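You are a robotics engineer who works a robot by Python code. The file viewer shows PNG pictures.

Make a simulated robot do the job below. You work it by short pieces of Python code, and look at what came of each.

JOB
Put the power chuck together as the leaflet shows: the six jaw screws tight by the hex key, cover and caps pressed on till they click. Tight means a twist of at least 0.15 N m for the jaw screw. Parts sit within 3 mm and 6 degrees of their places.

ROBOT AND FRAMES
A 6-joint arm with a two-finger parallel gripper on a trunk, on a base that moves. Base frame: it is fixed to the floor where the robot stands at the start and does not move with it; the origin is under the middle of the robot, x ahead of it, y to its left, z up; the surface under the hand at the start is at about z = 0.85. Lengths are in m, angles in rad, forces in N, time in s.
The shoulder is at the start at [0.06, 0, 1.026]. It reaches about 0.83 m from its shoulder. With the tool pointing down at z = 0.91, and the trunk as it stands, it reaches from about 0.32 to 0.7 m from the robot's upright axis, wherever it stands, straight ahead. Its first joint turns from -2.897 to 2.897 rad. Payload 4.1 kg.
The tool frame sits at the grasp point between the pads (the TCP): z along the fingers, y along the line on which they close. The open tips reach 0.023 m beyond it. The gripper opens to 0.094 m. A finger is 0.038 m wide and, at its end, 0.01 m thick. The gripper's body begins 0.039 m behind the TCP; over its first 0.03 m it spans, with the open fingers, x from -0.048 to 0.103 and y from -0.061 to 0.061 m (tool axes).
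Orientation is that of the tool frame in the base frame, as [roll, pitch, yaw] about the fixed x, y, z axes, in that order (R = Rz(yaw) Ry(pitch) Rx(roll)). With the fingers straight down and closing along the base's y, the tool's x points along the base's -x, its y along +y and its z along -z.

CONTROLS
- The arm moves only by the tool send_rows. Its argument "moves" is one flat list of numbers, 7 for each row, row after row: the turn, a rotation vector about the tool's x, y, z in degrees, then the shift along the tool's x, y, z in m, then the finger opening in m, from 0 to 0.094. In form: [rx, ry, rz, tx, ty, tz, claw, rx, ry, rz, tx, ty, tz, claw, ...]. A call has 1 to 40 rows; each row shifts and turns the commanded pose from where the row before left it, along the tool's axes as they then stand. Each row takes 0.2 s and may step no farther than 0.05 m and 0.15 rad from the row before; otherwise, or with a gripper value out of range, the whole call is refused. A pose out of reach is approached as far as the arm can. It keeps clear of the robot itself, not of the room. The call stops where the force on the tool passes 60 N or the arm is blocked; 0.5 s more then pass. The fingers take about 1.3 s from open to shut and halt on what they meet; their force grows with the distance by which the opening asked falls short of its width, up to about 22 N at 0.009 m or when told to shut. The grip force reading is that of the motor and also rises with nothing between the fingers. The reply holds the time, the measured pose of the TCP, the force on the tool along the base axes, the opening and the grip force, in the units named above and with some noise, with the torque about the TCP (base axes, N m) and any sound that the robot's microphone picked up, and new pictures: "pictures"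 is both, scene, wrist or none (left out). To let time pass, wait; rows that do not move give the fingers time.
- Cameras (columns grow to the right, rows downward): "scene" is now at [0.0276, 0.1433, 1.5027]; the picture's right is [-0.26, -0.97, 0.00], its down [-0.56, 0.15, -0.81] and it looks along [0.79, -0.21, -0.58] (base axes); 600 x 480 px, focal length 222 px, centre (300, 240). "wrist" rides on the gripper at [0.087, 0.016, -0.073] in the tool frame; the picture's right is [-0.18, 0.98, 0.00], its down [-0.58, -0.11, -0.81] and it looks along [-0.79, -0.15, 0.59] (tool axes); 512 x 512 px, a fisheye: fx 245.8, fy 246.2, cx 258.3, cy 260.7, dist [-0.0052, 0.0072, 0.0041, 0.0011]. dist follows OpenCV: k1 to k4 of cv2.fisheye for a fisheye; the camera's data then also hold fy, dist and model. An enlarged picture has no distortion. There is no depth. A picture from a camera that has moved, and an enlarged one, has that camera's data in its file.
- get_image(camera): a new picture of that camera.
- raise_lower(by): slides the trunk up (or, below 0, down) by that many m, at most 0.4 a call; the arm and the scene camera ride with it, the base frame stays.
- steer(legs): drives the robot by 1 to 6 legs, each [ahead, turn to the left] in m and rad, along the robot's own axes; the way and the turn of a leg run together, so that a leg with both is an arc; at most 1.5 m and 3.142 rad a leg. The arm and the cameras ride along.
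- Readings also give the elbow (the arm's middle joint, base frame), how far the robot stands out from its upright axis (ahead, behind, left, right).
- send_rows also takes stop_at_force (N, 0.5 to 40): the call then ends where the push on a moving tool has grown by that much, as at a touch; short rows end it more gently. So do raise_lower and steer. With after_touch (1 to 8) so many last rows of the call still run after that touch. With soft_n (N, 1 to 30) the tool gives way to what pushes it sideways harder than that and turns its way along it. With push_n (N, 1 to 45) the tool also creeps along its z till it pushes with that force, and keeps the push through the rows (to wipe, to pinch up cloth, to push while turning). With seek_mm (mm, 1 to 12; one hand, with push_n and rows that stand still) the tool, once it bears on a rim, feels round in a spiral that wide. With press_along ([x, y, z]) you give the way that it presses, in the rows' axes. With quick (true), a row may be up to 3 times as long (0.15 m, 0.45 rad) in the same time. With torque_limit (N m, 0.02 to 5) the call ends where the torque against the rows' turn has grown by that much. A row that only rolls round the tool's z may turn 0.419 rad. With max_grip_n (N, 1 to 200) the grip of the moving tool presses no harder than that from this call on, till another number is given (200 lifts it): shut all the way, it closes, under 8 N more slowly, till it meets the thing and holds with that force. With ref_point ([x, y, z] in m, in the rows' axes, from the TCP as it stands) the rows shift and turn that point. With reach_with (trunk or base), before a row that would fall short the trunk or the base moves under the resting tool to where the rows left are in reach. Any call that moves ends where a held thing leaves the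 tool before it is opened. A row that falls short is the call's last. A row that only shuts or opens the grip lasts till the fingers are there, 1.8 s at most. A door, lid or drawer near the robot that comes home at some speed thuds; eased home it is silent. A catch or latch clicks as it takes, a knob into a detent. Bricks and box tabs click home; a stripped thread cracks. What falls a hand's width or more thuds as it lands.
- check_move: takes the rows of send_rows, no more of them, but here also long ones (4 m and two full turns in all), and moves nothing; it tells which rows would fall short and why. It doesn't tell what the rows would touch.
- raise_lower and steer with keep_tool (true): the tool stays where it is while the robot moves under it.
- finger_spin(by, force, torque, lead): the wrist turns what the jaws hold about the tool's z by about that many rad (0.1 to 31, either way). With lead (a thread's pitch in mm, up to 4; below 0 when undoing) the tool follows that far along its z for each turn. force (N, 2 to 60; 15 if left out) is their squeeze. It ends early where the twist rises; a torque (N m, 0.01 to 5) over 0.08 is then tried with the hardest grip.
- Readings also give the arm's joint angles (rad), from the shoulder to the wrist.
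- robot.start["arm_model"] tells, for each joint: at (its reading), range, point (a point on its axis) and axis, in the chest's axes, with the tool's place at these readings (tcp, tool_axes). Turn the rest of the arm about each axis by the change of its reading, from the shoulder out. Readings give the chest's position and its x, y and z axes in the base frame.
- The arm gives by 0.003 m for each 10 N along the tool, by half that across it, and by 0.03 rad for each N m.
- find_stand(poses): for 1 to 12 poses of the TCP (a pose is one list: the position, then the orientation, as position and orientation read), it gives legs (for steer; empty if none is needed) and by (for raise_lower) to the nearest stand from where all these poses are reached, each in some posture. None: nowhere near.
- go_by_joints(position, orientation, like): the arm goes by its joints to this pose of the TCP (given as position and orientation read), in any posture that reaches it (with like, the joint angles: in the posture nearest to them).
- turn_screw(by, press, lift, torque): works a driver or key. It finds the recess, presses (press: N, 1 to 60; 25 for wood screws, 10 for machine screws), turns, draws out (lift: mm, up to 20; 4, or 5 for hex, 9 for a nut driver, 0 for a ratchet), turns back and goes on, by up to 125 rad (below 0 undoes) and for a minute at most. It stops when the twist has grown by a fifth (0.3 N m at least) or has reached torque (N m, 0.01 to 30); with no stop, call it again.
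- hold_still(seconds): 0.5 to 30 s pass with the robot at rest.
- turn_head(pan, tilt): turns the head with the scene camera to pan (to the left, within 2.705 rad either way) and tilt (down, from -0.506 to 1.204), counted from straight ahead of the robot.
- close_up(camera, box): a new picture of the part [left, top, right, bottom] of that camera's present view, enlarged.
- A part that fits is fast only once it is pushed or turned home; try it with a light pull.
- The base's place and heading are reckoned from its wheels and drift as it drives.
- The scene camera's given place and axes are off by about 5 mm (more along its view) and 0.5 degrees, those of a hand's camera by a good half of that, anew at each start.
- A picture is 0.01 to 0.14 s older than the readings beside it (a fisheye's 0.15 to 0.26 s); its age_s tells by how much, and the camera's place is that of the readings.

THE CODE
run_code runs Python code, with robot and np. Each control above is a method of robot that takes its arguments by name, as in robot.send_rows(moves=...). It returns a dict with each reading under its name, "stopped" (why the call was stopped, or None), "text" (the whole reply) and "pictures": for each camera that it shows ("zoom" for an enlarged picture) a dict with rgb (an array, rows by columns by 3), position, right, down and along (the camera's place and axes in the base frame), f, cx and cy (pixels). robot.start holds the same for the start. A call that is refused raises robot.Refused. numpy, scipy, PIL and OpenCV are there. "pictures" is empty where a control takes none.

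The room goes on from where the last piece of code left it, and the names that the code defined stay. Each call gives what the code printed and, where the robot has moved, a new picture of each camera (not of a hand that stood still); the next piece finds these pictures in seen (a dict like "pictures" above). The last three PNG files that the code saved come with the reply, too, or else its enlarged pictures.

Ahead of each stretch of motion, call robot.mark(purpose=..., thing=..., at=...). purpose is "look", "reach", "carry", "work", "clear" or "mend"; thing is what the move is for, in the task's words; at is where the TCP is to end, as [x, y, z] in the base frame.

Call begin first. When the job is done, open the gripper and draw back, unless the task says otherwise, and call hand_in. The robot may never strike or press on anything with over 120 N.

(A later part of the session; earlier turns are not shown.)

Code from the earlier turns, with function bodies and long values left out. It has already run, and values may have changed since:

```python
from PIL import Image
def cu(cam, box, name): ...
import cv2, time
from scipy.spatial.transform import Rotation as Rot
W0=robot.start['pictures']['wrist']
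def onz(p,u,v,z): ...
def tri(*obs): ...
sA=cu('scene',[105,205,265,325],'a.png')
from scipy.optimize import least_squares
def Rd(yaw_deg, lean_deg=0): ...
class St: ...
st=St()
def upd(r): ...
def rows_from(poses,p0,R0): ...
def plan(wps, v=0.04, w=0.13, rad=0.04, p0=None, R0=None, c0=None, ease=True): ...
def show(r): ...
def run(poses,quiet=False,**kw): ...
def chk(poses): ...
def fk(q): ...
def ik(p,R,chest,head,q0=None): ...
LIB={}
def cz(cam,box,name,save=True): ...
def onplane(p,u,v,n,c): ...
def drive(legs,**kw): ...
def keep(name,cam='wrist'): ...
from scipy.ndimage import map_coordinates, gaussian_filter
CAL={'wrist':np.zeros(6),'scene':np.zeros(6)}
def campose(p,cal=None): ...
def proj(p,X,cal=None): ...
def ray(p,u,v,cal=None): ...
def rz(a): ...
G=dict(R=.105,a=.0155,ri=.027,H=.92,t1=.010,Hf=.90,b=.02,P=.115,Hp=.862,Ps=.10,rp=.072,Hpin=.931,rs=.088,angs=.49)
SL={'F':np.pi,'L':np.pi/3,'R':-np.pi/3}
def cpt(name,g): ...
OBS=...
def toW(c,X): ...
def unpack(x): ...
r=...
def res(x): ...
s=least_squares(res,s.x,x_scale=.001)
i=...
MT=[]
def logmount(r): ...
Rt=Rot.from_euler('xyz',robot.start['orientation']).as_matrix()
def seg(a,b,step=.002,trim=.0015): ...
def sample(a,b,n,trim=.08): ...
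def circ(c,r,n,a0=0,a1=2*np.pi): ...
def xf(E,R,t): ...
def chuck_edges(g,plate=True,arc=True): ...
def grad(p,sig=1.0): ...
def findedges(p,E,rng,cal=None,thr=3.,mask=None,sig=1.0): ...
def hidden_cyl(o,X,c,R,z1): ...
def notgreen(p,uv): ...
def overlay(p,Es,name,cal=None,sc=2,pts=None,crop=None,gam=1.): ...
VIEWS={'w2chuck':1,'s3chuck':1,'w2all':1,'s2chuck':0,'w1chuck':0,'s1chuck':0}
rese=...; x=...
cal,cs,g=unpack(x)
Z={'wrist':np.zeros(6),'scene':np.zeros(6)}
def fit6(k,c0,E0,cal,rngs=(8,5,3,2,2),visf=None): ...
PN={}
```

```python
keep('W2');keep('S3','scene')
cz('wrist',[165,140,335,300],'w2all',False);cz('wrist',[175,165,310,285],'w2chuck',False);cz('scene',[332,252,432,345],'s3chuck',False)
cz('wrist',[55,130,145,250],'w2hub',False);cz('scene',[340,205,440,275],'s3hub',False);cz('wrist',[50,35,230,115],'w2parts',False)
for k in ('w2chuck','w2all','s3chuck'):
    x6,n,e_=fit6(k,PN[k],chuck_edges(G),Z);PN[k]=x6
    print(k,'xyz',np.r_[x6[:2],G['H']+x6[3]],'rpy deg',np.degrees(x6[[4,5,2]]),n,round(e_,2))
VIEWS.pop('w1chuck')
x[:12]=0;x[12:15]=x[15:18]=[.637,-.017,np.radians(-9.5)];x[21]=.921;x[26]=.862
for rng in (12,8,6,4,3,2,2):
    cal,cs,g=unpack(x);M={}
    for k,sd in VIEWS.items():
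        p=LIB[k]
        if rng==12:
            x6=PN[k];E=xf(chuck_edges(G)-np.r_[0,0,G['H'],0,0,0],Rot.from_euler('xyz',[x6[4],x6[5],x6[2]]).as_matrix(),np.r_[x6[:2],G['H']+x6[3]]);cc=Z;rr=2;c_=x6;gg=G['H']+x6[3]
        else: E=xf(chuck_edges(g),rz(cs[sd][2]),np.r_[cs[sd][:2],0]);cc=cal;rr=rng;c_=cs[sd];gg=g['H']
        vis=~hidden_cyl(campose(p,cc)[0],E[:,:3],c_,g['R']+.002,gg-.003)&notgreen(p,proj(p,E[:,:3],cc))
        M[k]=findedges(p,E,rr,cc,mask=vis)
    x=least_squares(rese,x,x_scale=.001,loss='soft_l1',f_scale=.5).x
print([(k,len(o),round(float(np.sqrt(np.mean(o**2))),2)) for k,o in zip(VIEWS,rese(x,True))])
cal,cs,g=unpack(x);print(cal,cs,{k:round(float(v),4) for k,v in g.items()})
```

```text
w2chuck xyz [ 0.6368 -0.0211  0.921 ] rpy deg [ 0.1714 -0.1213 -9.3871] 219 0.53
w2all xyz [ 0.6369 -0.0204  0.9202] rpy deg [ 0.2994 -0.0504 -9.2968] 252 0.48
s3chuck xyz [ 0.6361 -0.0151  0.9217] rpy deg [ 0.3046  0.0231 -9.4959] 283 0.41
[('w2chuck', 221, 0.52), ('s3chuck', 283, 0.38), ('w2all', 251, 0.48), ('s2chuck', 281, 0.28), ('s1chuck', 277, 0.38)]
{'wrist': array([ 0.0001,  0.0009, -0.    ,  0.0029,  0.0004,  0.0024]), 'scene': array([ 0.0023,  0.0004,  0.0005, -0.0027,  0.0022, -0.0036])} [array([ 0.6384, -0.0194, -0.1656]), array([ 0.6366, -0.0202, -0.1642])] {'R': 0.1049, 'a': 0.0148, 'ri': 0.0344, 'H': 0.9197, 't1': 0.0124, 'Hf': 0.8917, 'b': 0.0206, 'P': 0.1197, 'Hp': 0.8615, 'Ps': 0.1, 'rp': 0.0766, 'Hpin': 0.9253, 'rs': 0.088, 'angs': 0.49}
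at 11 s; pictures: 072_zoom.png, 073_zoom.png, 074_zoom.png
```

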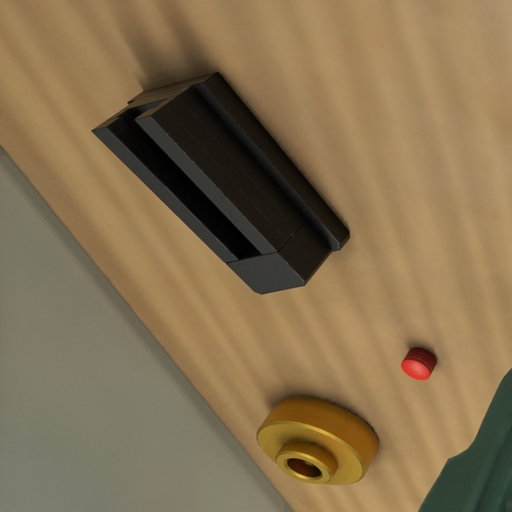

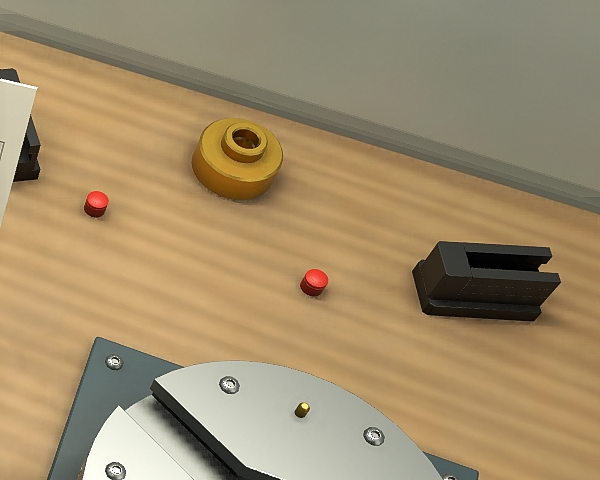

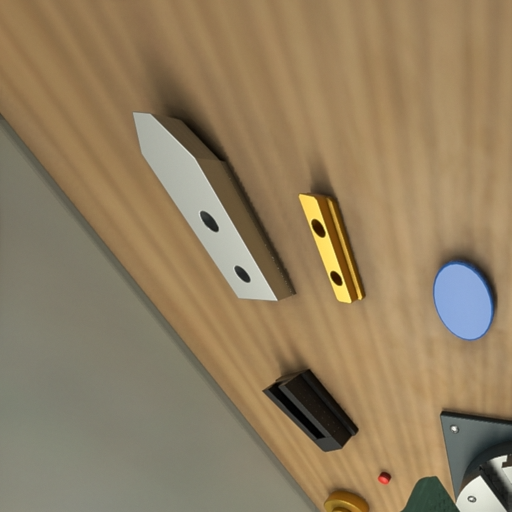

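```python
CAL.update(cal);G.update({k:float(v) for k,v in g.items()});G['Hf']=G['H']-.026;CH=cs[1].copy();ZT=.85
def fitgen(views,model,x0,sig=None,rngs=(6,4,3,2),thr=3.,vis=None,verbose=True,green=True):
    # model(x,p)-> edge samples (N,6) in the world
    x=np.array(x0,float);x0=x.copy();sig=np.full(len(x),.02) if sig is None else np.array(sig,float)
    for rng in rngs:
        M=[]
        for k in views:
            p=LIB[k];E=model(x,p);m=notgreen(p,proj(p,E[:,:3])) if (green and p['cam']=='wrist') else np.ones(len(E),bool)
            if vis is not None: m&=vis(x,p,E)
            M.append((p,)+findedges(p,E,rng,mask=m,thr=thr))
        def f(x): return np.concatenate([(((proj(p,model(x,p)[:,:3])-uv)*n).sum(1))[ok] for p,ok,uv,n in M]+[(x-x0)/sig])
        s_=least_squares(f,x,x_scale=.001,loss='cauchy',f_scale=.7);x=s_.x
    if verbose: print('fit',x,[int(m[1].sum()) for m in M],'med px',round(float(np.median(np.abs(s_.fun[:-len(x)]))),2))
    return x
def arc_to(p,c,r,n,half,near=True):
    o=np.array(p['position']);a=np.arctan2(o[1]-c[1],o[0]-c[0])+(0 if near else np.pi);return circ(c,r,n,a-half,a+half)
def sil(p,c,r,z0,z1,n=5):
    o=np.array(p['position']);a=np.arctan2(o[1]-c[1],o[0]-c[0]);b=np.arccos(min(.999,r/np.hypot(o[0]-c[0],o[1]-c[1])))
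    return np.vstack([sample([c[0]+r*np.cos(a+s*b),c[1]+r*np.sin(a+s*b),z0],[c[0]+r*np.cos(a+s*b),c[1]+r*np.sin(a+s*b),z1],n,.15) for s in (1,-1)])
print(tri((LIB['s3hub'],245.5,136),(LIB['w2hub'],305,467)),tri((LIB['s3hub'],315,277),(LIB['w2hub'],417,367)))
h0=tri((LIB['s3hub'],245.5,136),(LIB['w2hub'],305,467))[0]
def hubm(x,p):
    cx,cy,R1,H1,R2,H2,Rb,z0=x
    return np.vstack([circ([cx,cy,H2],Rb,20),arc_to(p,[cx,cy,H2-.001],R2,12,1.2,False),arc_to(p,[cx,cy,H1],R2,12,1.2),arc_to(p,[cx,cy,H1-.001],R1,24,1.4,False),arc_to(p,[cx,cy,H1-.0005],R1-.0005,24,1.4),arc_to(p,[cx,cy,z0],R1,24,1.3),sil(p,[cx,cy],R1,z0,H1)])
hub=fitgen(['s3hub','w2hub'],hubm,[h0[0],h0[1],.029,h0[2]-.01,.014,h0[2],.008,.85])
overlay(LIB['s3hub'],hubm(hub,LIB['s3hub']),'o1',sc=4,crop=(170,100,310,220));overlay(LIB['w2hub'],hubm(hub,LIB['w2hub']),'o2',sc=4,crop=(240,380,400,500))
```

```text
(array([ 0.9491, -0.0027,  0.8832]), [0.0013432587402890978, 0.001343258740289122]) (array([ 0.8574, -0.0595,  0.8593]), [0.0010779777914258237, 0.0010779777914257105])
fit [ 0.9475 -0.0035  0.0294  0.873   0.0135  0.8839  0.0088  0.85  ] [115, 109] med px 0.29
at 11 s; pictures: o1.png, o2.png
```

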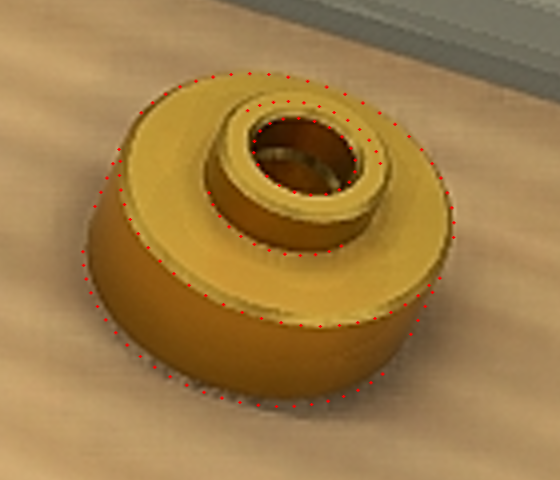

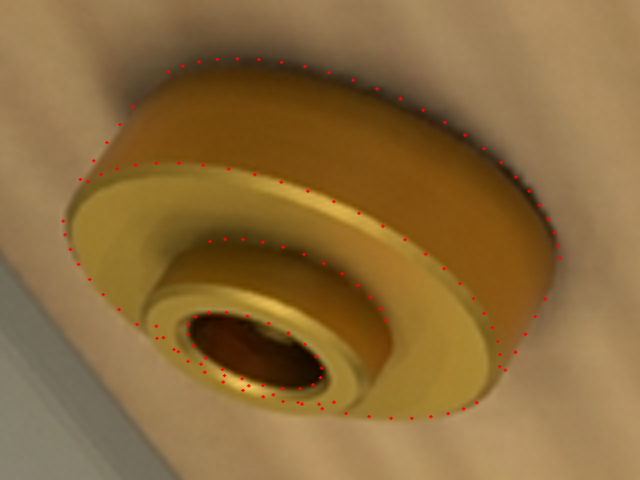

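```python
p=LIB['s3hub']
U=np.array([np.cos(CH[2]),np.sin(CH[2]),0]);V=np.array([-U[1],U[0],0])
for uv in ((100,62),(400,153),(550,198)):
    X=onz(p,*uv,.85);print(X,X@U)
print('hub u',np.r_[hub[:2],0]@U)
p=cz('scene',[470,215,600,320],'hand')
box=np.vstack([sample([x0_,y0,z0],[x1,y1,z1],20,0) for z in (-.039,-.069) for (x0_,y0,z0,x1,y1,z1) in ((-.048,-.061,z,.103,-.061,z),(-.048,.061,z,.103,.061,z),(-.048,-.061,z,-.048,.061,z),(.103,-.061,z,.103,.061,z))])
fing=np.vstack([sample([-.019,s*y,.023],[.019,s*y,.023],10,0) for s in (1,-1) for y in (.047,.057)])
overlay(p,[xf(box,st.R,st.p),xf(fing,st.R,st.p),xf(sample([0,0,0],[0,0,-.177],30,0),st.R,st.p)],'o1')
p=cz('scene',[285,180,365,300],'leaf')
print(tri((LIB['s3hub'],37,88),(dict(sA,cam='scene'),519,53)))
```

```text
[1.0296 0.0998 0.85  ] 0.999439799240833
[ 0.9937 -0.1216  0.85  ] 1.00019977326711
[ 0.9775 -0.2243  0.85  ] 1.0010241133886353
hub u 0.9353615244058647
(array([0.7419, 0.1572, 1.1133]), [0.0005426482469991697, 0.0005426482469991861])
at 11 s; pictures: hand.png, o1.png, leaf.png
```

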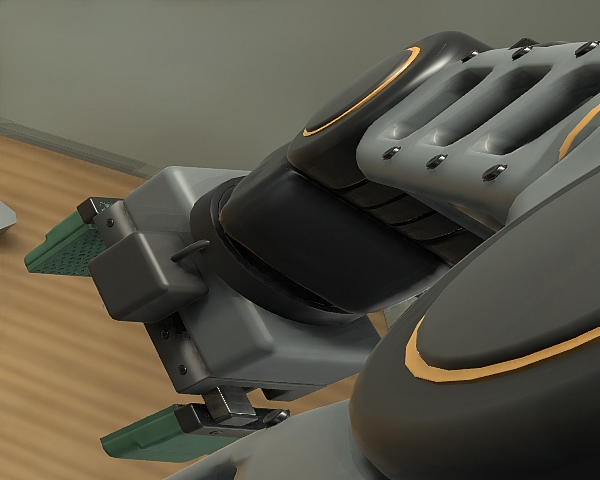

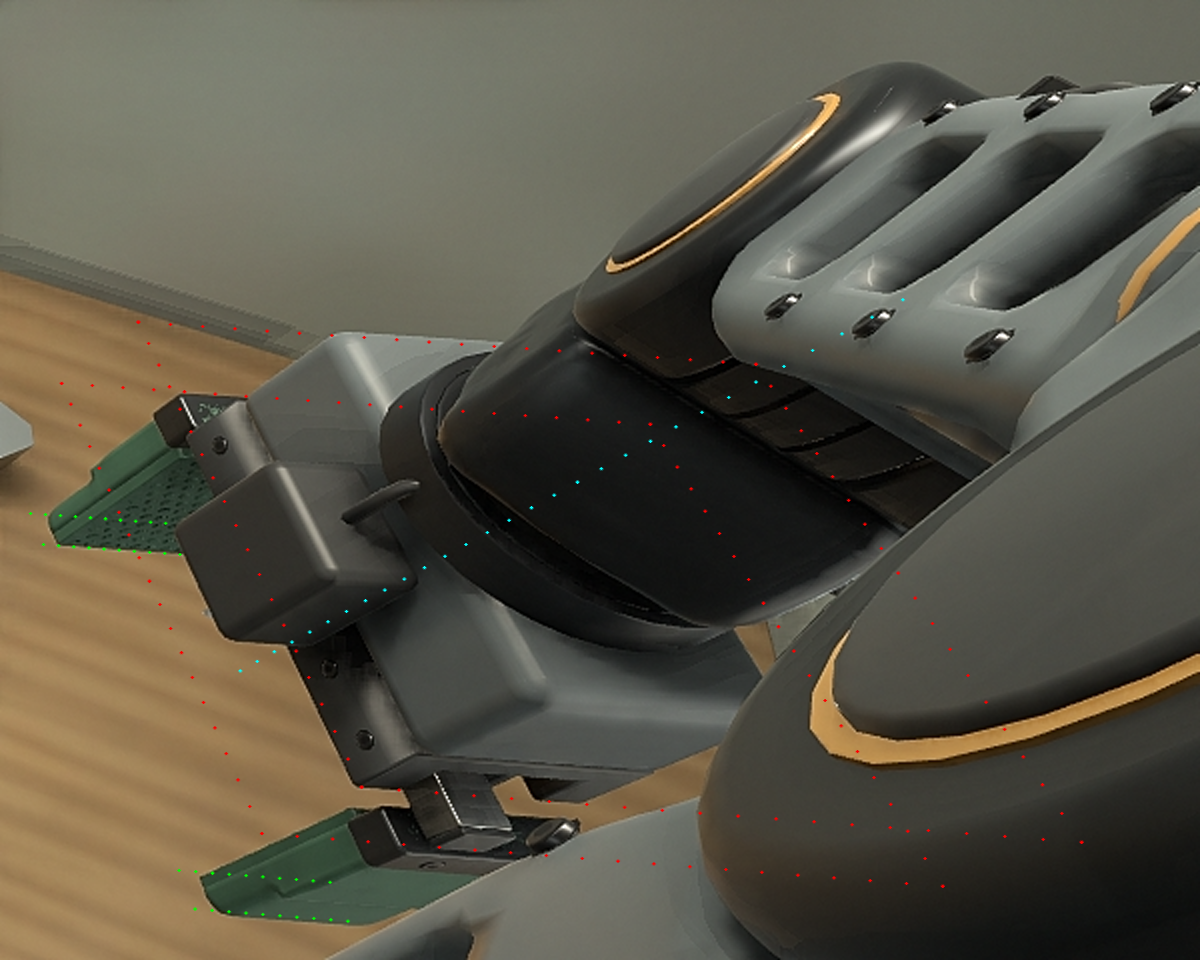

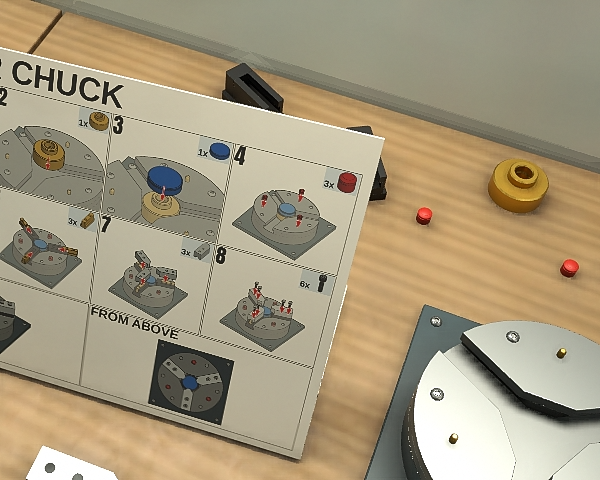

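```python
MP=np.array([.0873,.016,-.0726]);MR=Rot.from_matrix(np.array([m[1] for m in MT])).mean().as_matrix()
def toolpose(p):
    o,R=campose(dict(p,cam='wrist'),Z);Rt=R@MR.T;return o-Rt@MP,Rt
def sync(r=None):
    if r is not None: st.r=r
    p=(r['pictures'].get('wrist') if r is not None and r.get('pictures') else None) or robot.get_image(camera='wrist')['pictures']['wrist']
    st.p,st.R=toolpose(p);st.cp,st.cR=st.p.copy(),st.R.copy()
    if r is not None and 'position' in r:
        Rt=Rot.from_euler('xyz',r['orientation']).as_matrix();MT.append((Rt.T@(p['position']-np.array(r['position'])),Rt.T@np.array([p['right'],p['down'],p['along']]).T))
def show(r):
    print('t',r['t'],'p',st.p,'yaw %.2f'%(np.degrees(np.arctan2(st.R[1,0],st.R[0,0]))%360),'z-axis',st.R[:,2],'F',r['contact_force'],'T',r['torque'],'w',r['gripper_width'],'gf',r['gripper_force'],'STOP:' if r['stopped'] else '',r['stopped'] or '')
    known=('t:','position','orientation','contact_force','torque','gripper_','joint angles','elbow','trunk travel','robot x','stands out','chest','head pan','stopped','joints allow')
    for l in r['text'].split('\n'):
        if l and not l.startswith(known): print('   >',l)
def run(poses,still=0,quiet=False,**kw):
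    poses=list(poses)+[poses[-1]]*still;p0,R0=st.cp,st.cR
    for i in range(0,len(poses),40):
        ch=poses[i:i+40];r=robot.send_rows(moves=rows_from(ch,p0,R0),**kw);p0,R0=ch[-1][0],ch[-1][1];st.claw=ch[-1][2]
        if r['stopped']: break
    sync(r)
    if not quiet: show(r);print('   err mm',np.round((st.p-p0)*1e3,2),'deg',np.round(Rot.from_matrix(st.R@R0.T).as_rotvec(degrees=True),2),'q',r['joint angles'],'chest z',r['chest position'][2])
    return r
def go(wps,still=0,v=.04,w=.13,rad=.04,**kw): return run(plan(wps,v=v,w=w,rad=rad),still=still,**kw)
def grip(c,**kw): return run([(st.cp,st.cR,c)],**kw)
def drive(legs,**kw):
    r=robot.steer(legs=legs,**kw);sync(r);show(r);print(r['robot x, y, heading'],r['chest position'],r['trunk travel left (down, up)']);return r
def wbox(X,half,cam='wrist'):
    p=dict(robot.get_image(camera=cam)['pictures'][cam],cam=cam);u,v=proj(p,X)[0];h,w=p['rgb'].shape[:2]
    u=np.clip(u,half,w-half);v=np.clip(v,half,h-half);return [u-half,v-half,u+half,v+half]
sync(r);show(r)
YC=np.degrees(CH[2])
robot.mark(purpose='reach',thing='brass hub',at=[hub[0],hub[1],.899])
ps=plan([([.90,-.035,1.0],Rd(YC+270),.056),([hub[0],hub[1],.945],None,.056)]);chk(ps)
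r=run(ps,still=2)
cz('wrist',wbox([hub[0],hub[1],.875],55),'w3hub');keep('W3')
overlay(LIB['w3hub'],hubm(hub,LIB['w3hub']),'w3hub')
```

```text
t 10.9 p [ 0.6062 -0.2227  1.1002] yaw 279.83 z-axis [-0.0004  0.0032 -1.    ] F [-0.1, 0.0, -0.4] T [0.02, -0.02, 0.0] w 0.0941 gf 0.1  
   > mean force: [-0.06, 0.08, -0.11]
every row is in reach
t 14.4 p [ 0.9463 -0.0029  0.9456] yaw 260.67 z-axis [ 0.0002  0.0001 -1.    ] F [0.1, -0.4, 1.4] T [-0.03, -0.01, 0.02] w 0.0559 gf 0.0  
   > mean force: [-0.17, -0.22, -0.02]
   err mm [-1.28  0.54  0.62] deg [ 0.01 -0.01  0.08] q [0.002, 1.18, 0.0, 0.845, 0.0, 1.119, -1.41] chest z 1.1531
at 14 s; pictures: scene, wrist, w3hub.png
```

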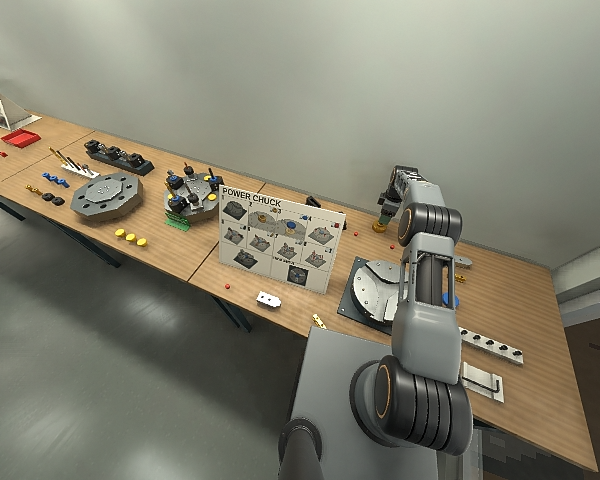

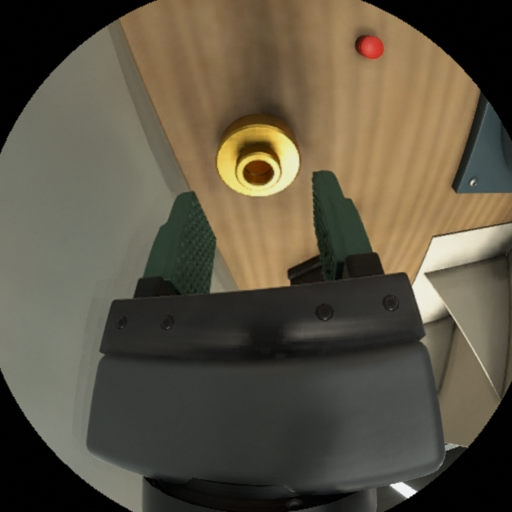

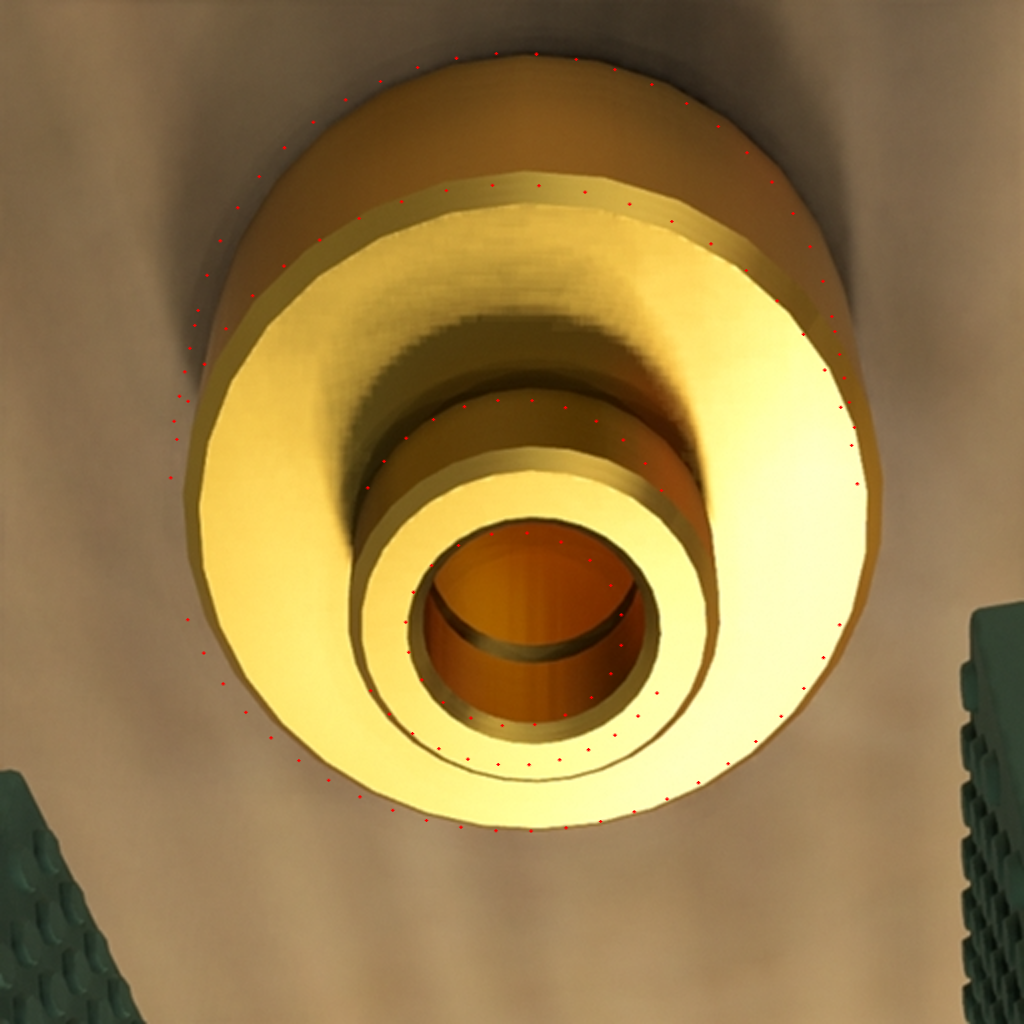

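```python
p=LIB['w3hub']
def hubm(x,p):
    cx,cy,Ra,H1,Rb,H2,Rc,R1,R2=x
    return np.vstack([circ([cx,cy,H2],Rc,30),circ([cx,cy,H2],Rb,40),circ([cx,cy,H1],Ra,60),arc_to(p,[cx,cy,H1-(R1-Ra)],R1,30,1.4),arc_to(p,[cx,cy,H2-(R2-Rb)],R2,20,1.3),arc_to(p,[cx,cy,H1],R2,20,1.1)])
c=onz(p,267,313,.8835);print(c,[np.linalg.norm(onz(p,u,v,z)-onz(p,u2,v2,z))/2 for u,v,u2,v2,z in ((204,315,330,315,.8835),(181,313,353,313,.8835),(100,255,433,255,.873),(92,248,441,248,.872),(174,305,359,305,.8825))])
hub2=fitgen(['w3hub'],hubm,[c[0],c[1],.028,.873,.0137,.8835,.010,.0293,.0148],sig=[.02,.02,.02,.0005,.02,.02,.02,.02,.02],rngs=(8,4,3,2))
overlay(p,hubm(hub2,p),'o1')
def fingers(w,R,t):
    E=[]
    for s_ in (1,-1):
        y=s_*w/2;E+=[sample([-.019,y,.023],[.019,y,.023],20,0),sample([.019,y,.023],[.019,y,-.02],20,0),sample([-.019,y,.023],[-.019,y,-.02],20,0),sample([.019,y,.023],[.019,y+s_*.01,.023],6,0)]
    return xf(np.vstack(E),R,t)
p=cz('wrist',[150,150,380,300],'w3f',False);overlay(p,fingers(st.r['gripper_width'],st.R,st.p),'o2',gam=.6)
```

```text
[ 0.9459 -0.0033  0.8835] [np.float64(0.010228766757094042), np.float64(0.013936198094489309), np.float64(0.027536059642024043), np.float64(0.028872659242337496), np.float64(0.014984775646644227)]
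fit [ 0.9461 -0.0028  0.0279  0.873   0.0139  0.884   0.0102  0.0295  0.0146] [176] med px 0.23
at 14 s; pictures: o1.png, o2.png
```

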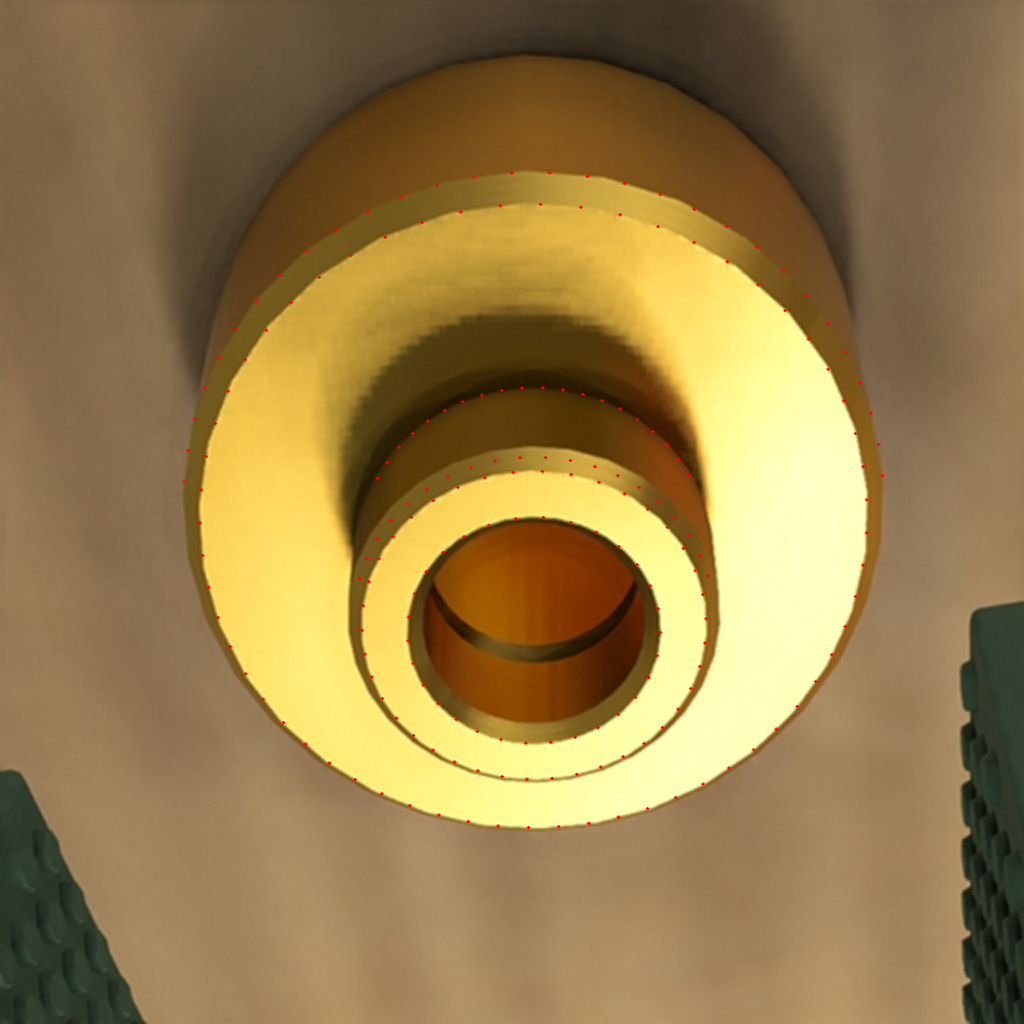

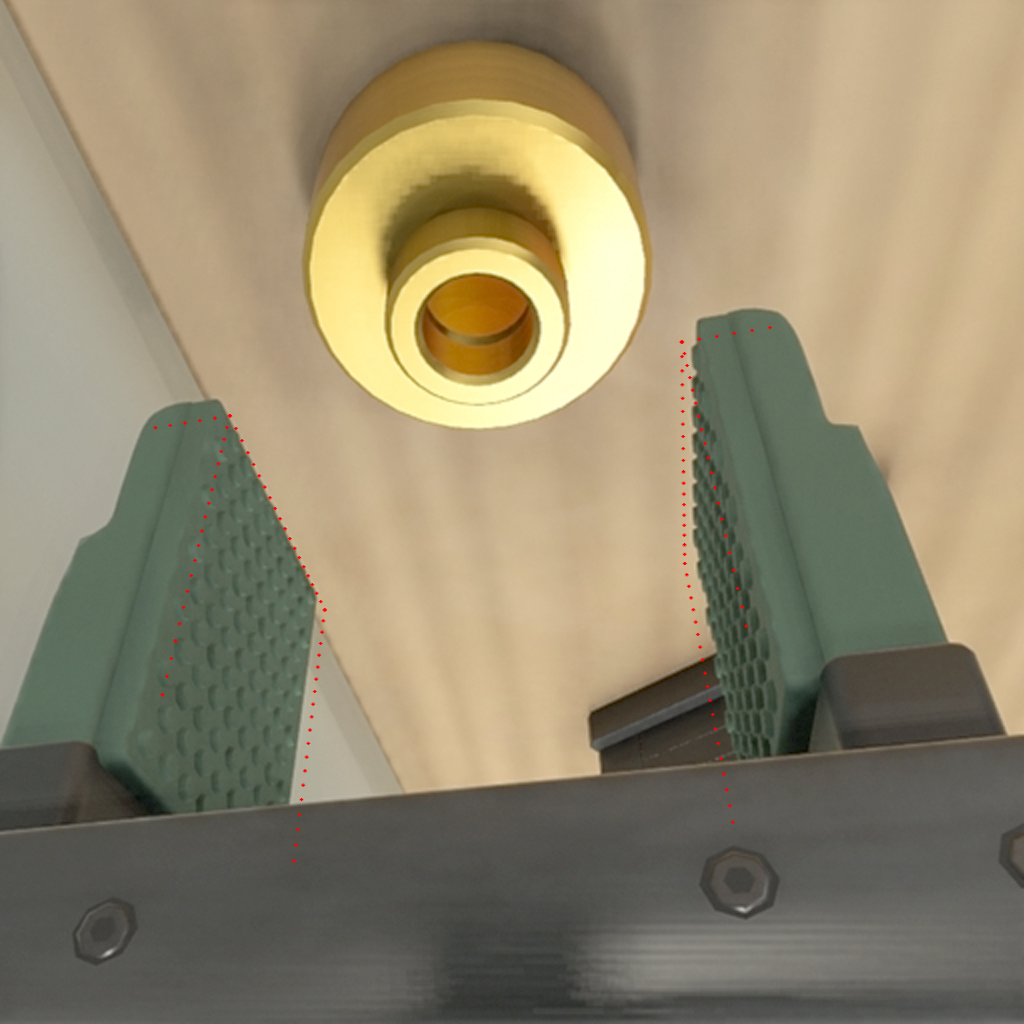

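```python
hp=np.array([hub2[0],hub2[1]])
r=go([([*hp,.903],Rd(YC+270),.040)],v=.02,quiet=True)
ps=plan([([*hp,.890],Rd(YC+270),.040)],v=.002,ease=False)
r=run(ps,stop_at_force=3)
```

```text
t 17.7 p [ 0.9472 -0.0031  0.8969] yaw 260.65 z-axis [ 0.      0.0002 -1.    ] F [-0.4, -0.4, 1.2] T [-0.02, 0.02, -0.01] w 0.0401 gf 0.1 STOP: stopped in row 5: the force on the tool changed by as much as was asked; the commanded pose now lies on the row's line, as far along as the tool got
   err mm [ 1.1  -0.39  6.92] deg [ 0.01 -0.    0.06] q [0.002, 1.279, 0.0, 0.805, 0.0, 1.059, -1.41] chest z 1.1531
at 18 s; pictures: scene, wrist
```

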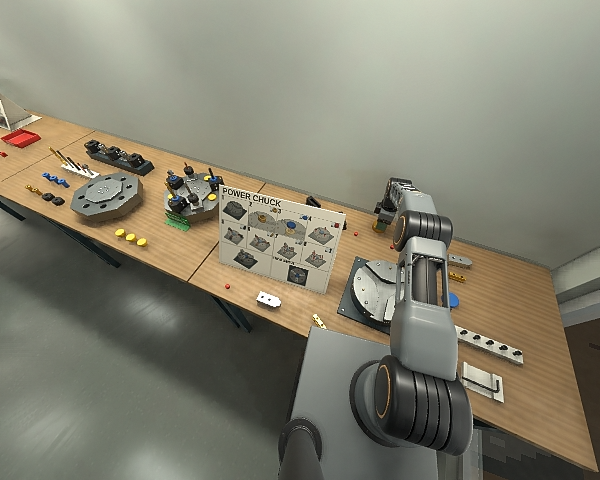

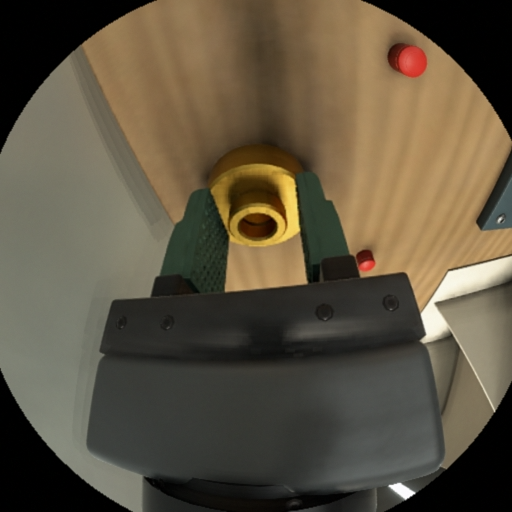

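```python
cz('wrist',wbox([hub2[0],hub2[1],.875],62),'w4hub',False)
r=run([(np.array([*hp,.8983]),Rd(YC+270),.040),(np.array([*hp,.8983]),Rd(YC+270),.0)],quiet=True)
r=grip(0.,still=1)
p=cz('wrist',wbox([hub2[0],hub2[1],.875],62),'w5hub',False)
def hubm2(x,p): 
    cx,cy,dz=x;return hubm([cx,cy,hub2[2],hub2[3]+dz,hub2[4],hub2[5]+dz,*hub2[6:]],p)
for k in ('w3hub','w4hub','w5hub'):
    xh=fitgen([k],hubm2,[*hp,0],rngs=(14,8,4,2));print('in tool',LIB[k]['tR'].T@(np.r_[xh[:2],hub2[3]+xh[2]]-LIB[k]['tp']))
overlay(p,[hubm2(xh,p),fingers(st.r['gripper_width'],st.R,st.p)],'o1')
```

```text
t 19.0 p [ 0.9465 -0.0025  0.8991] yaw 260.65 z-axis [ 0.0004  0.0008 -1.    ] F [0.9, 1.0, -0.1] T [0.02, 0.07, 0.01] w 0.0296 gf 22.0  
   > mean force: [-0.13, 0.97, 0.21]
   err mm [-0.08 -0.07 -0.06] deg [ 0.02 -0.02  0.  ] q [0.002, 1.272, 0.0, 0.813, 0.0, 1.058, -1.41] chest z 1.1531
fit [ 0.9461 -0.0028  0.    ] [176] med px 0.24
in tool [-0.0001  0.0002  0.0726]
fit [ 0.9477 -0.0027  0.0001] [120] med px 0.21
in tool [-0.0005 -0.0004  0.0238]
fit [ 0.9458 -0.0026  0.0007] [129] med px 0.24
in tool [0.0002 0.0006 0.0254]
at 19 s; pictures: scene, wrist, o1.png
```

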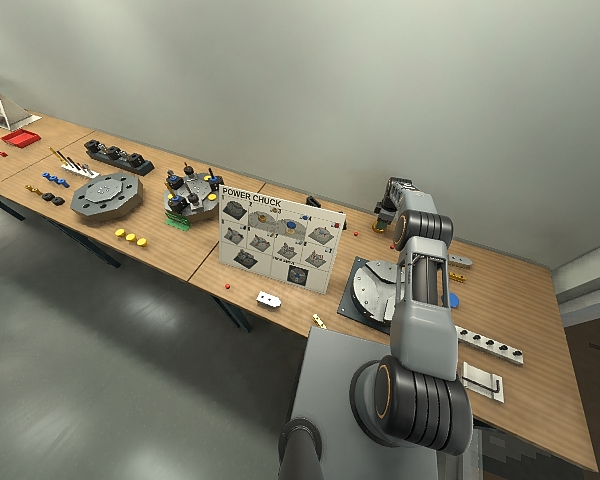

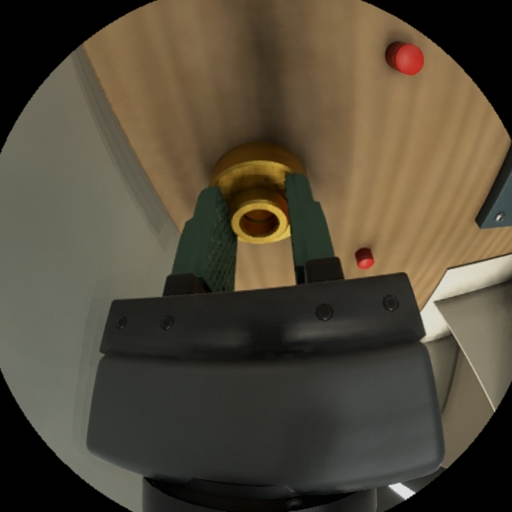

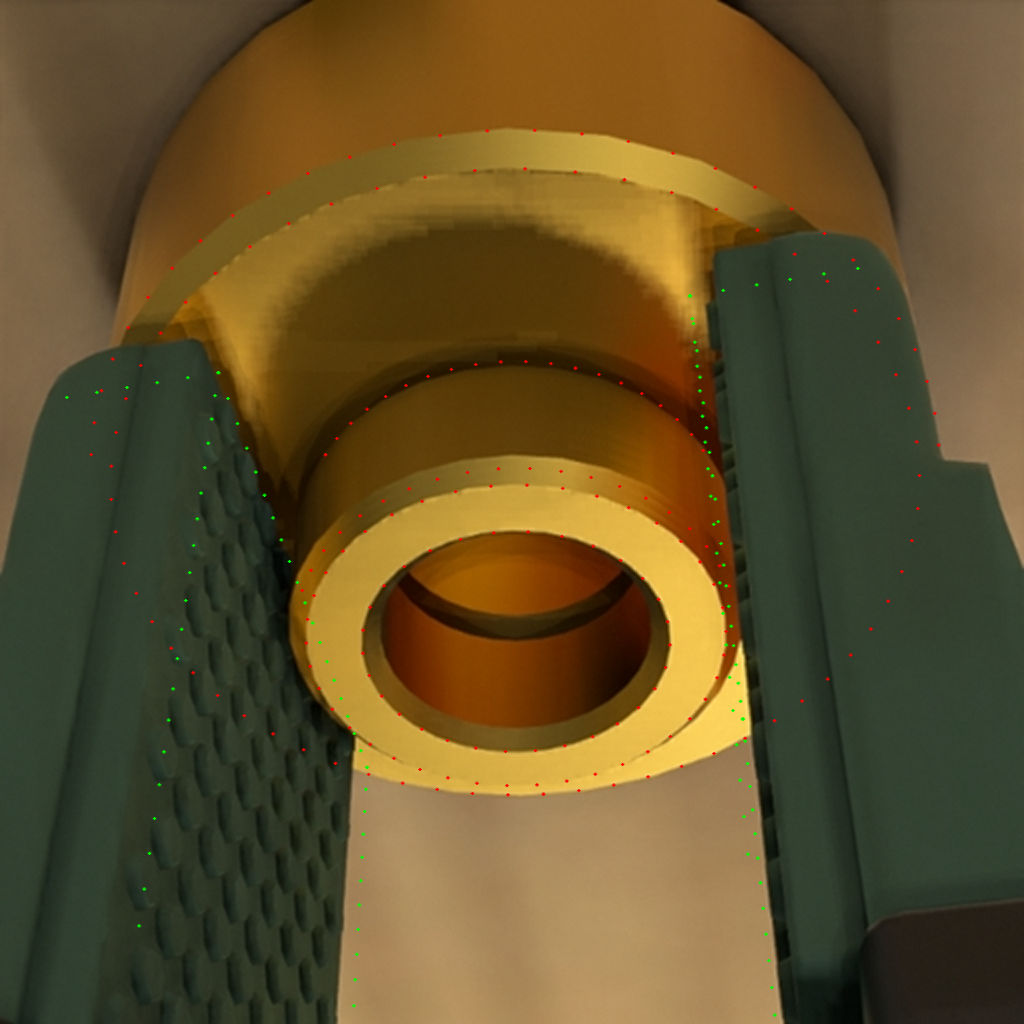

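```python
st.P=np.eye(3)*.0008**2;st.log=[]
def readings(r):
    p=(r.get('pictures') or {}).get('wrist') or robot.get_image(camera='wrist')['pictures']['wrist']
    a,Ra=toolpose(p);st.r=r;st.raw=a;st.R=Ra
    if 'position' in r:
        b=np.array(r['position']);Rt=Rot.from_euler('xyz',r['orientation']).as_matrix()
        MT.append((Rt.T@(p['position']-b),Rt.T@np.array([p['right'],p['down'],p['along']]).T));return (a+b)/2,Ra,a,b
    return a,Ra,a,a
def sync(r):
    m,Ra,a,b=readings(r);st.p=m;st.cp=m.copy();st.cR=Ra.copy();st.P=np.eye(3)*.0006**2
def run(poses,still=0,quiet=False,lock=None,**kw):
    poses=list(poses)+[poses[-1]]*still;p0,R0=st.cp,st.cR;pa=p0.copy();Ra0=R0.copy()
    for i in range(0,len(poses),40):
        ch=poses[i:i+40];ps_,Rs_=p0,R0;r=robot.send_rows(moves=rows_from(ch,p0,R0),**kw);p0,R0=ch[-1][0],ch[-1][1];st.claw=ch[-1][2]
        if r['stopped']: break
    m,Ra,a,b=readings(r);tgt=p0.copy();L=np.linalg.norm(p0-pa)+.1*Rot.from_matrix(Ra0.T@R0).magnitude()
    if any(k in kw for k in ('push_n','soft_n','reach_with')) or (r['stopped'] and 'lies on' not in r['stopped']) or (kw.get('after_touch') and r['stopped']):
        st.cp=m.copy();st.cR=R0 if not r['stopped'] and 'soft_n' not in kw else Ra.copy();st.P=np.eye(3)*.0006**2
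        if 'push_n' in kw: st.cR=R0
    elif r['stopped']:
        pts=np.array([ps_]+[c[0] for c in ch]);best=None
        for j in range(len(ch)):
            d=pts[j+1]-pts[j];t=np.clip((m-pts[j])@d/(d@d+1e-12),0,1);q=pts[j]+t*d;e=np.linalg.norm(q-m)
            if best is None or e<best[0]: best=(e,q,ch[j][1],ch[j][2])
        st.cp,st.cR,st.claw=best[1:]
    else:
        st.cp,st.cR=p0.copy(),R0.copy()
        if (L>.03 if lock is None else not lock):
            st.P=st.P+np.eye(3)*(.0001+.001*L)**2;K=st.P@np.linalg.inv(st.P+np.eye(3)*.0006**2)
            st.cp=st.cp+K@(m-st.cp);st.P=(np.eye(3)-K)@st.P
            st.cR=Rot.from_rotvec(.3*Rot.from_matrix(Ra@R0.T).as_rotvec()).as_matrix()@R0
    st.p=st.cp.copy();st.m=m
    if not quiet: show(r);print('   cam-cmd',np.round((a-tgt)*1e3,1),'tcp-cmd',np.round((b-tgt)*1e3,1),'deg',np.round(Rot.from_matrix(Ra@R0.T).as_rotvec(degrees=True),2),'q',r['joint angles'],'chest z',r['chest position'][2])
    return r
def stamp(p,cam,name):
    p=dict(p);p['cam']=cam;p['tp']=st.p.copy();p['tR']=st.R.copy();p['odo']=np.array(st.r['robot x, y, heading'])
    if cam=='wrist':
        p['rawpos']=np.array(p['position']);_,Rt=toolpose(p);p['tR']=Rt;p['position']=st.p+Rt@MP
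    LIB[name]=p;return p
def cz(cam,box,name,save=False):
    p=stamp(robot.close_up(camera=cam,box=[float(b) for b in box])['pictures']['zoom'],cam,name)
    if save: Image.fromarray(p['rgb']).save(name+'.png')
    return p
def keep(name,cam='wrist'): return stamp(robot.get_image(camera=cam)['pictures'][cam],cam,name)
CAL['wrist'][0]-=.0006
st.cp=np.array([.9461,-.0027,.8984]);st.p=st.cp.copy();st.cR=Rd(YC+270)
robot.mark(purpose='carry',thing='brass hub',at=[CH[0],CH[1],.943])
r=go([([*st.cp[:2],.93],),([.88,-.007,1.0],),([CH[0]+.02,CH[1],1.0],),([CH[0],CH[1],.979],)],still=2,rad=.03)
p=cz('wrist',[130,50,390,290],'w6');keep('W6')
def chuckW(c,dz=0,**kw): return xf(chuck_edges(G,**kw),rz(c[2]),np.r_[c[:2],dz])
overlay(p,[chuckW(CH),hubm2([*st.p[:2],st.p[2]-.8984],p)],'o1')
```

```text
t 20.8 p [ 0.829  -0.0093  1.0009] yaw 260.74 z-axis [ 0.0026 -0.0002 -1.    ] F [-0.3, -0.4, 0.1] T [0.02, -0.03, -0.02] w 0.0 gf 17.7 STOP: stopped in row 7: the held thing left the tool; the commanded pose is now the measured one
   cam-cmd [191.5  11.4  22.3] tcp-cmd [193.3  10.4  21.5] deg [-0.01 -0.15  0.15] q [0.016, 0.679, 0.0, 1.611, 0.0, 0.85, -1.424] chest z 1.1533
at 21 s; pictures: scene, wrist, o1.png
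```

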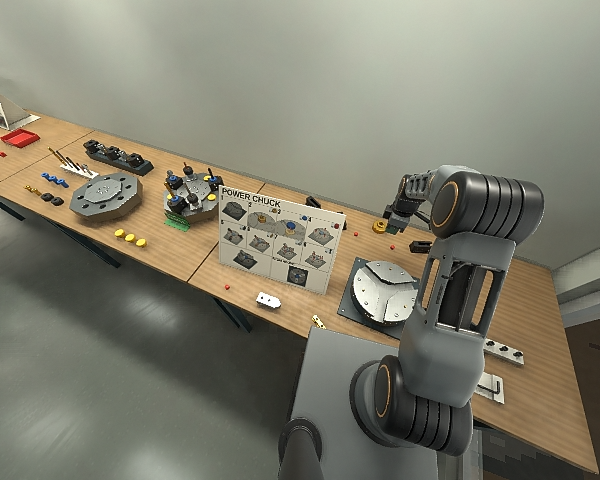

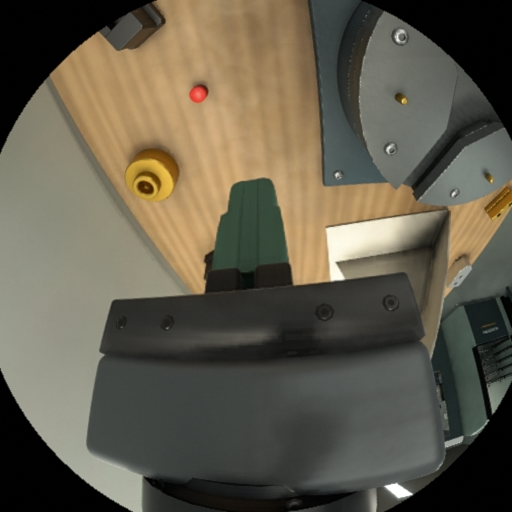

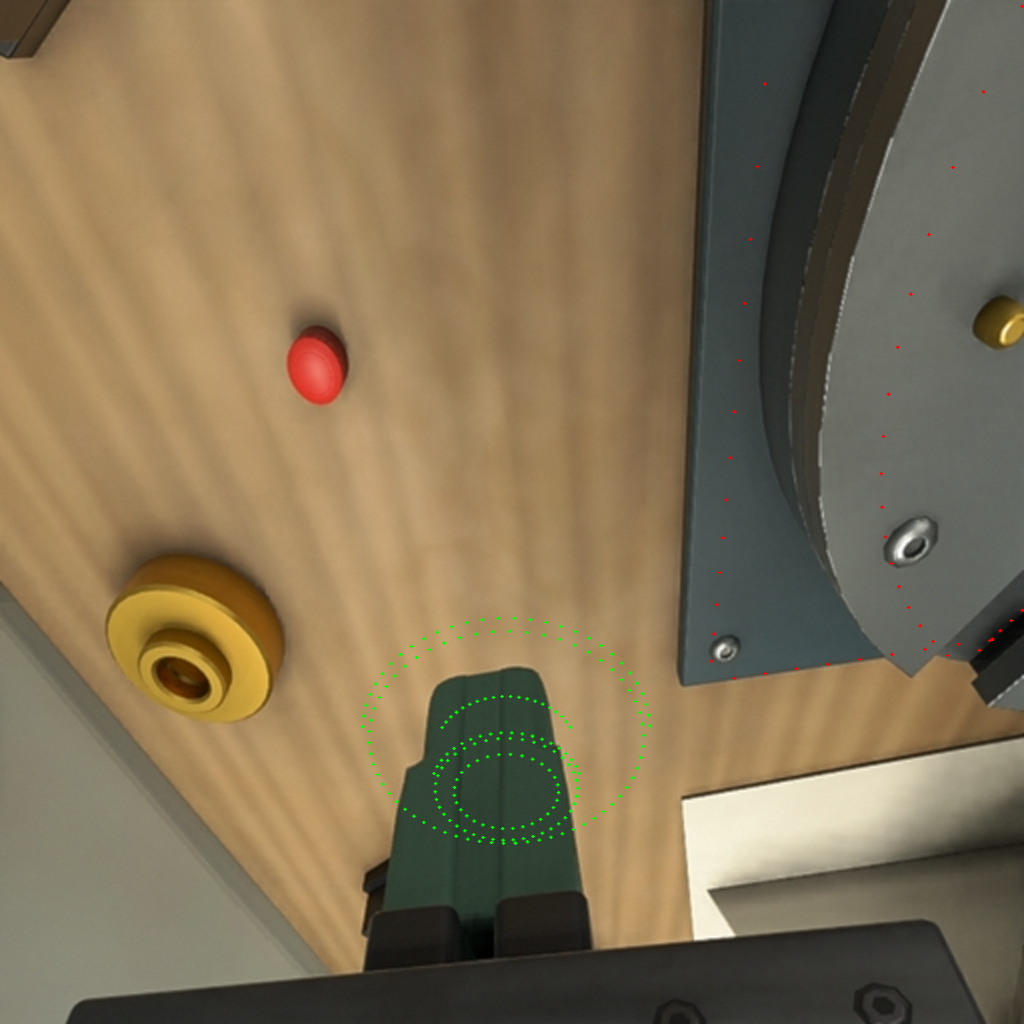

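```python
print(r['text'])
p=cz('scene',[360,208,400,244],'s4hub',True)
r=robot.hold_still(seconds=.5);sync(r)
p=cz('wrist',[105,130,200,225],'w7hub')
xh=fitgen(['w7hub'],hubm2,[*hp,0],rngs=(20,14,8,4,2));overlay(p,hubm2(xh,p),'o1')
p=cz('wrist',[190,165,310,290],'w7f');overlay(p,fingers(0,st.R,st.p),'o2',gam=.6)
```

```text
t: 20.8
position: [0.8299, -0.0098, 1.0005]
orientation: [3.141, 0.001, -1.734]
contact_force: [-0.3, -0.4, 0.1]
torque: [0.02, -0.03, -0.02]
gripper_width: 0.0
gripper_force: 17.7
joint angles: [0.016, 0.679, 0.0, 1.611, 0.0, 0.85, -1.424]
elbow: [0.5523, -0.0043, 1.3725]
joints allow a turn about the tool's z of: [4.363, -1.571]
trunk travel left (down, up): [-0.583, 0.007]
robot x, y, heading: [0.265, -0.0012, -0.003]
stands out: [0.614, 0.255, 0.294, 0.268]
chest position: [0.2673, -0.0013, 1.1533]
chest axes: [[1.0, -0.0004, -0.0009], [0.0004, 1.0, -0.0001], [0.0009, 0.0001, 1.0]]
head pan, tilt: [0.248, 0.948]
stopped in row 7: the held thing left the tool; the commanded pose is now the measured one
fit [ 0.9454 -0.0021 -0.001 ] [169] med px 0.22
at 21 s; pictures: scene, wrist, s4hub.png, o1.png, o2.png
```

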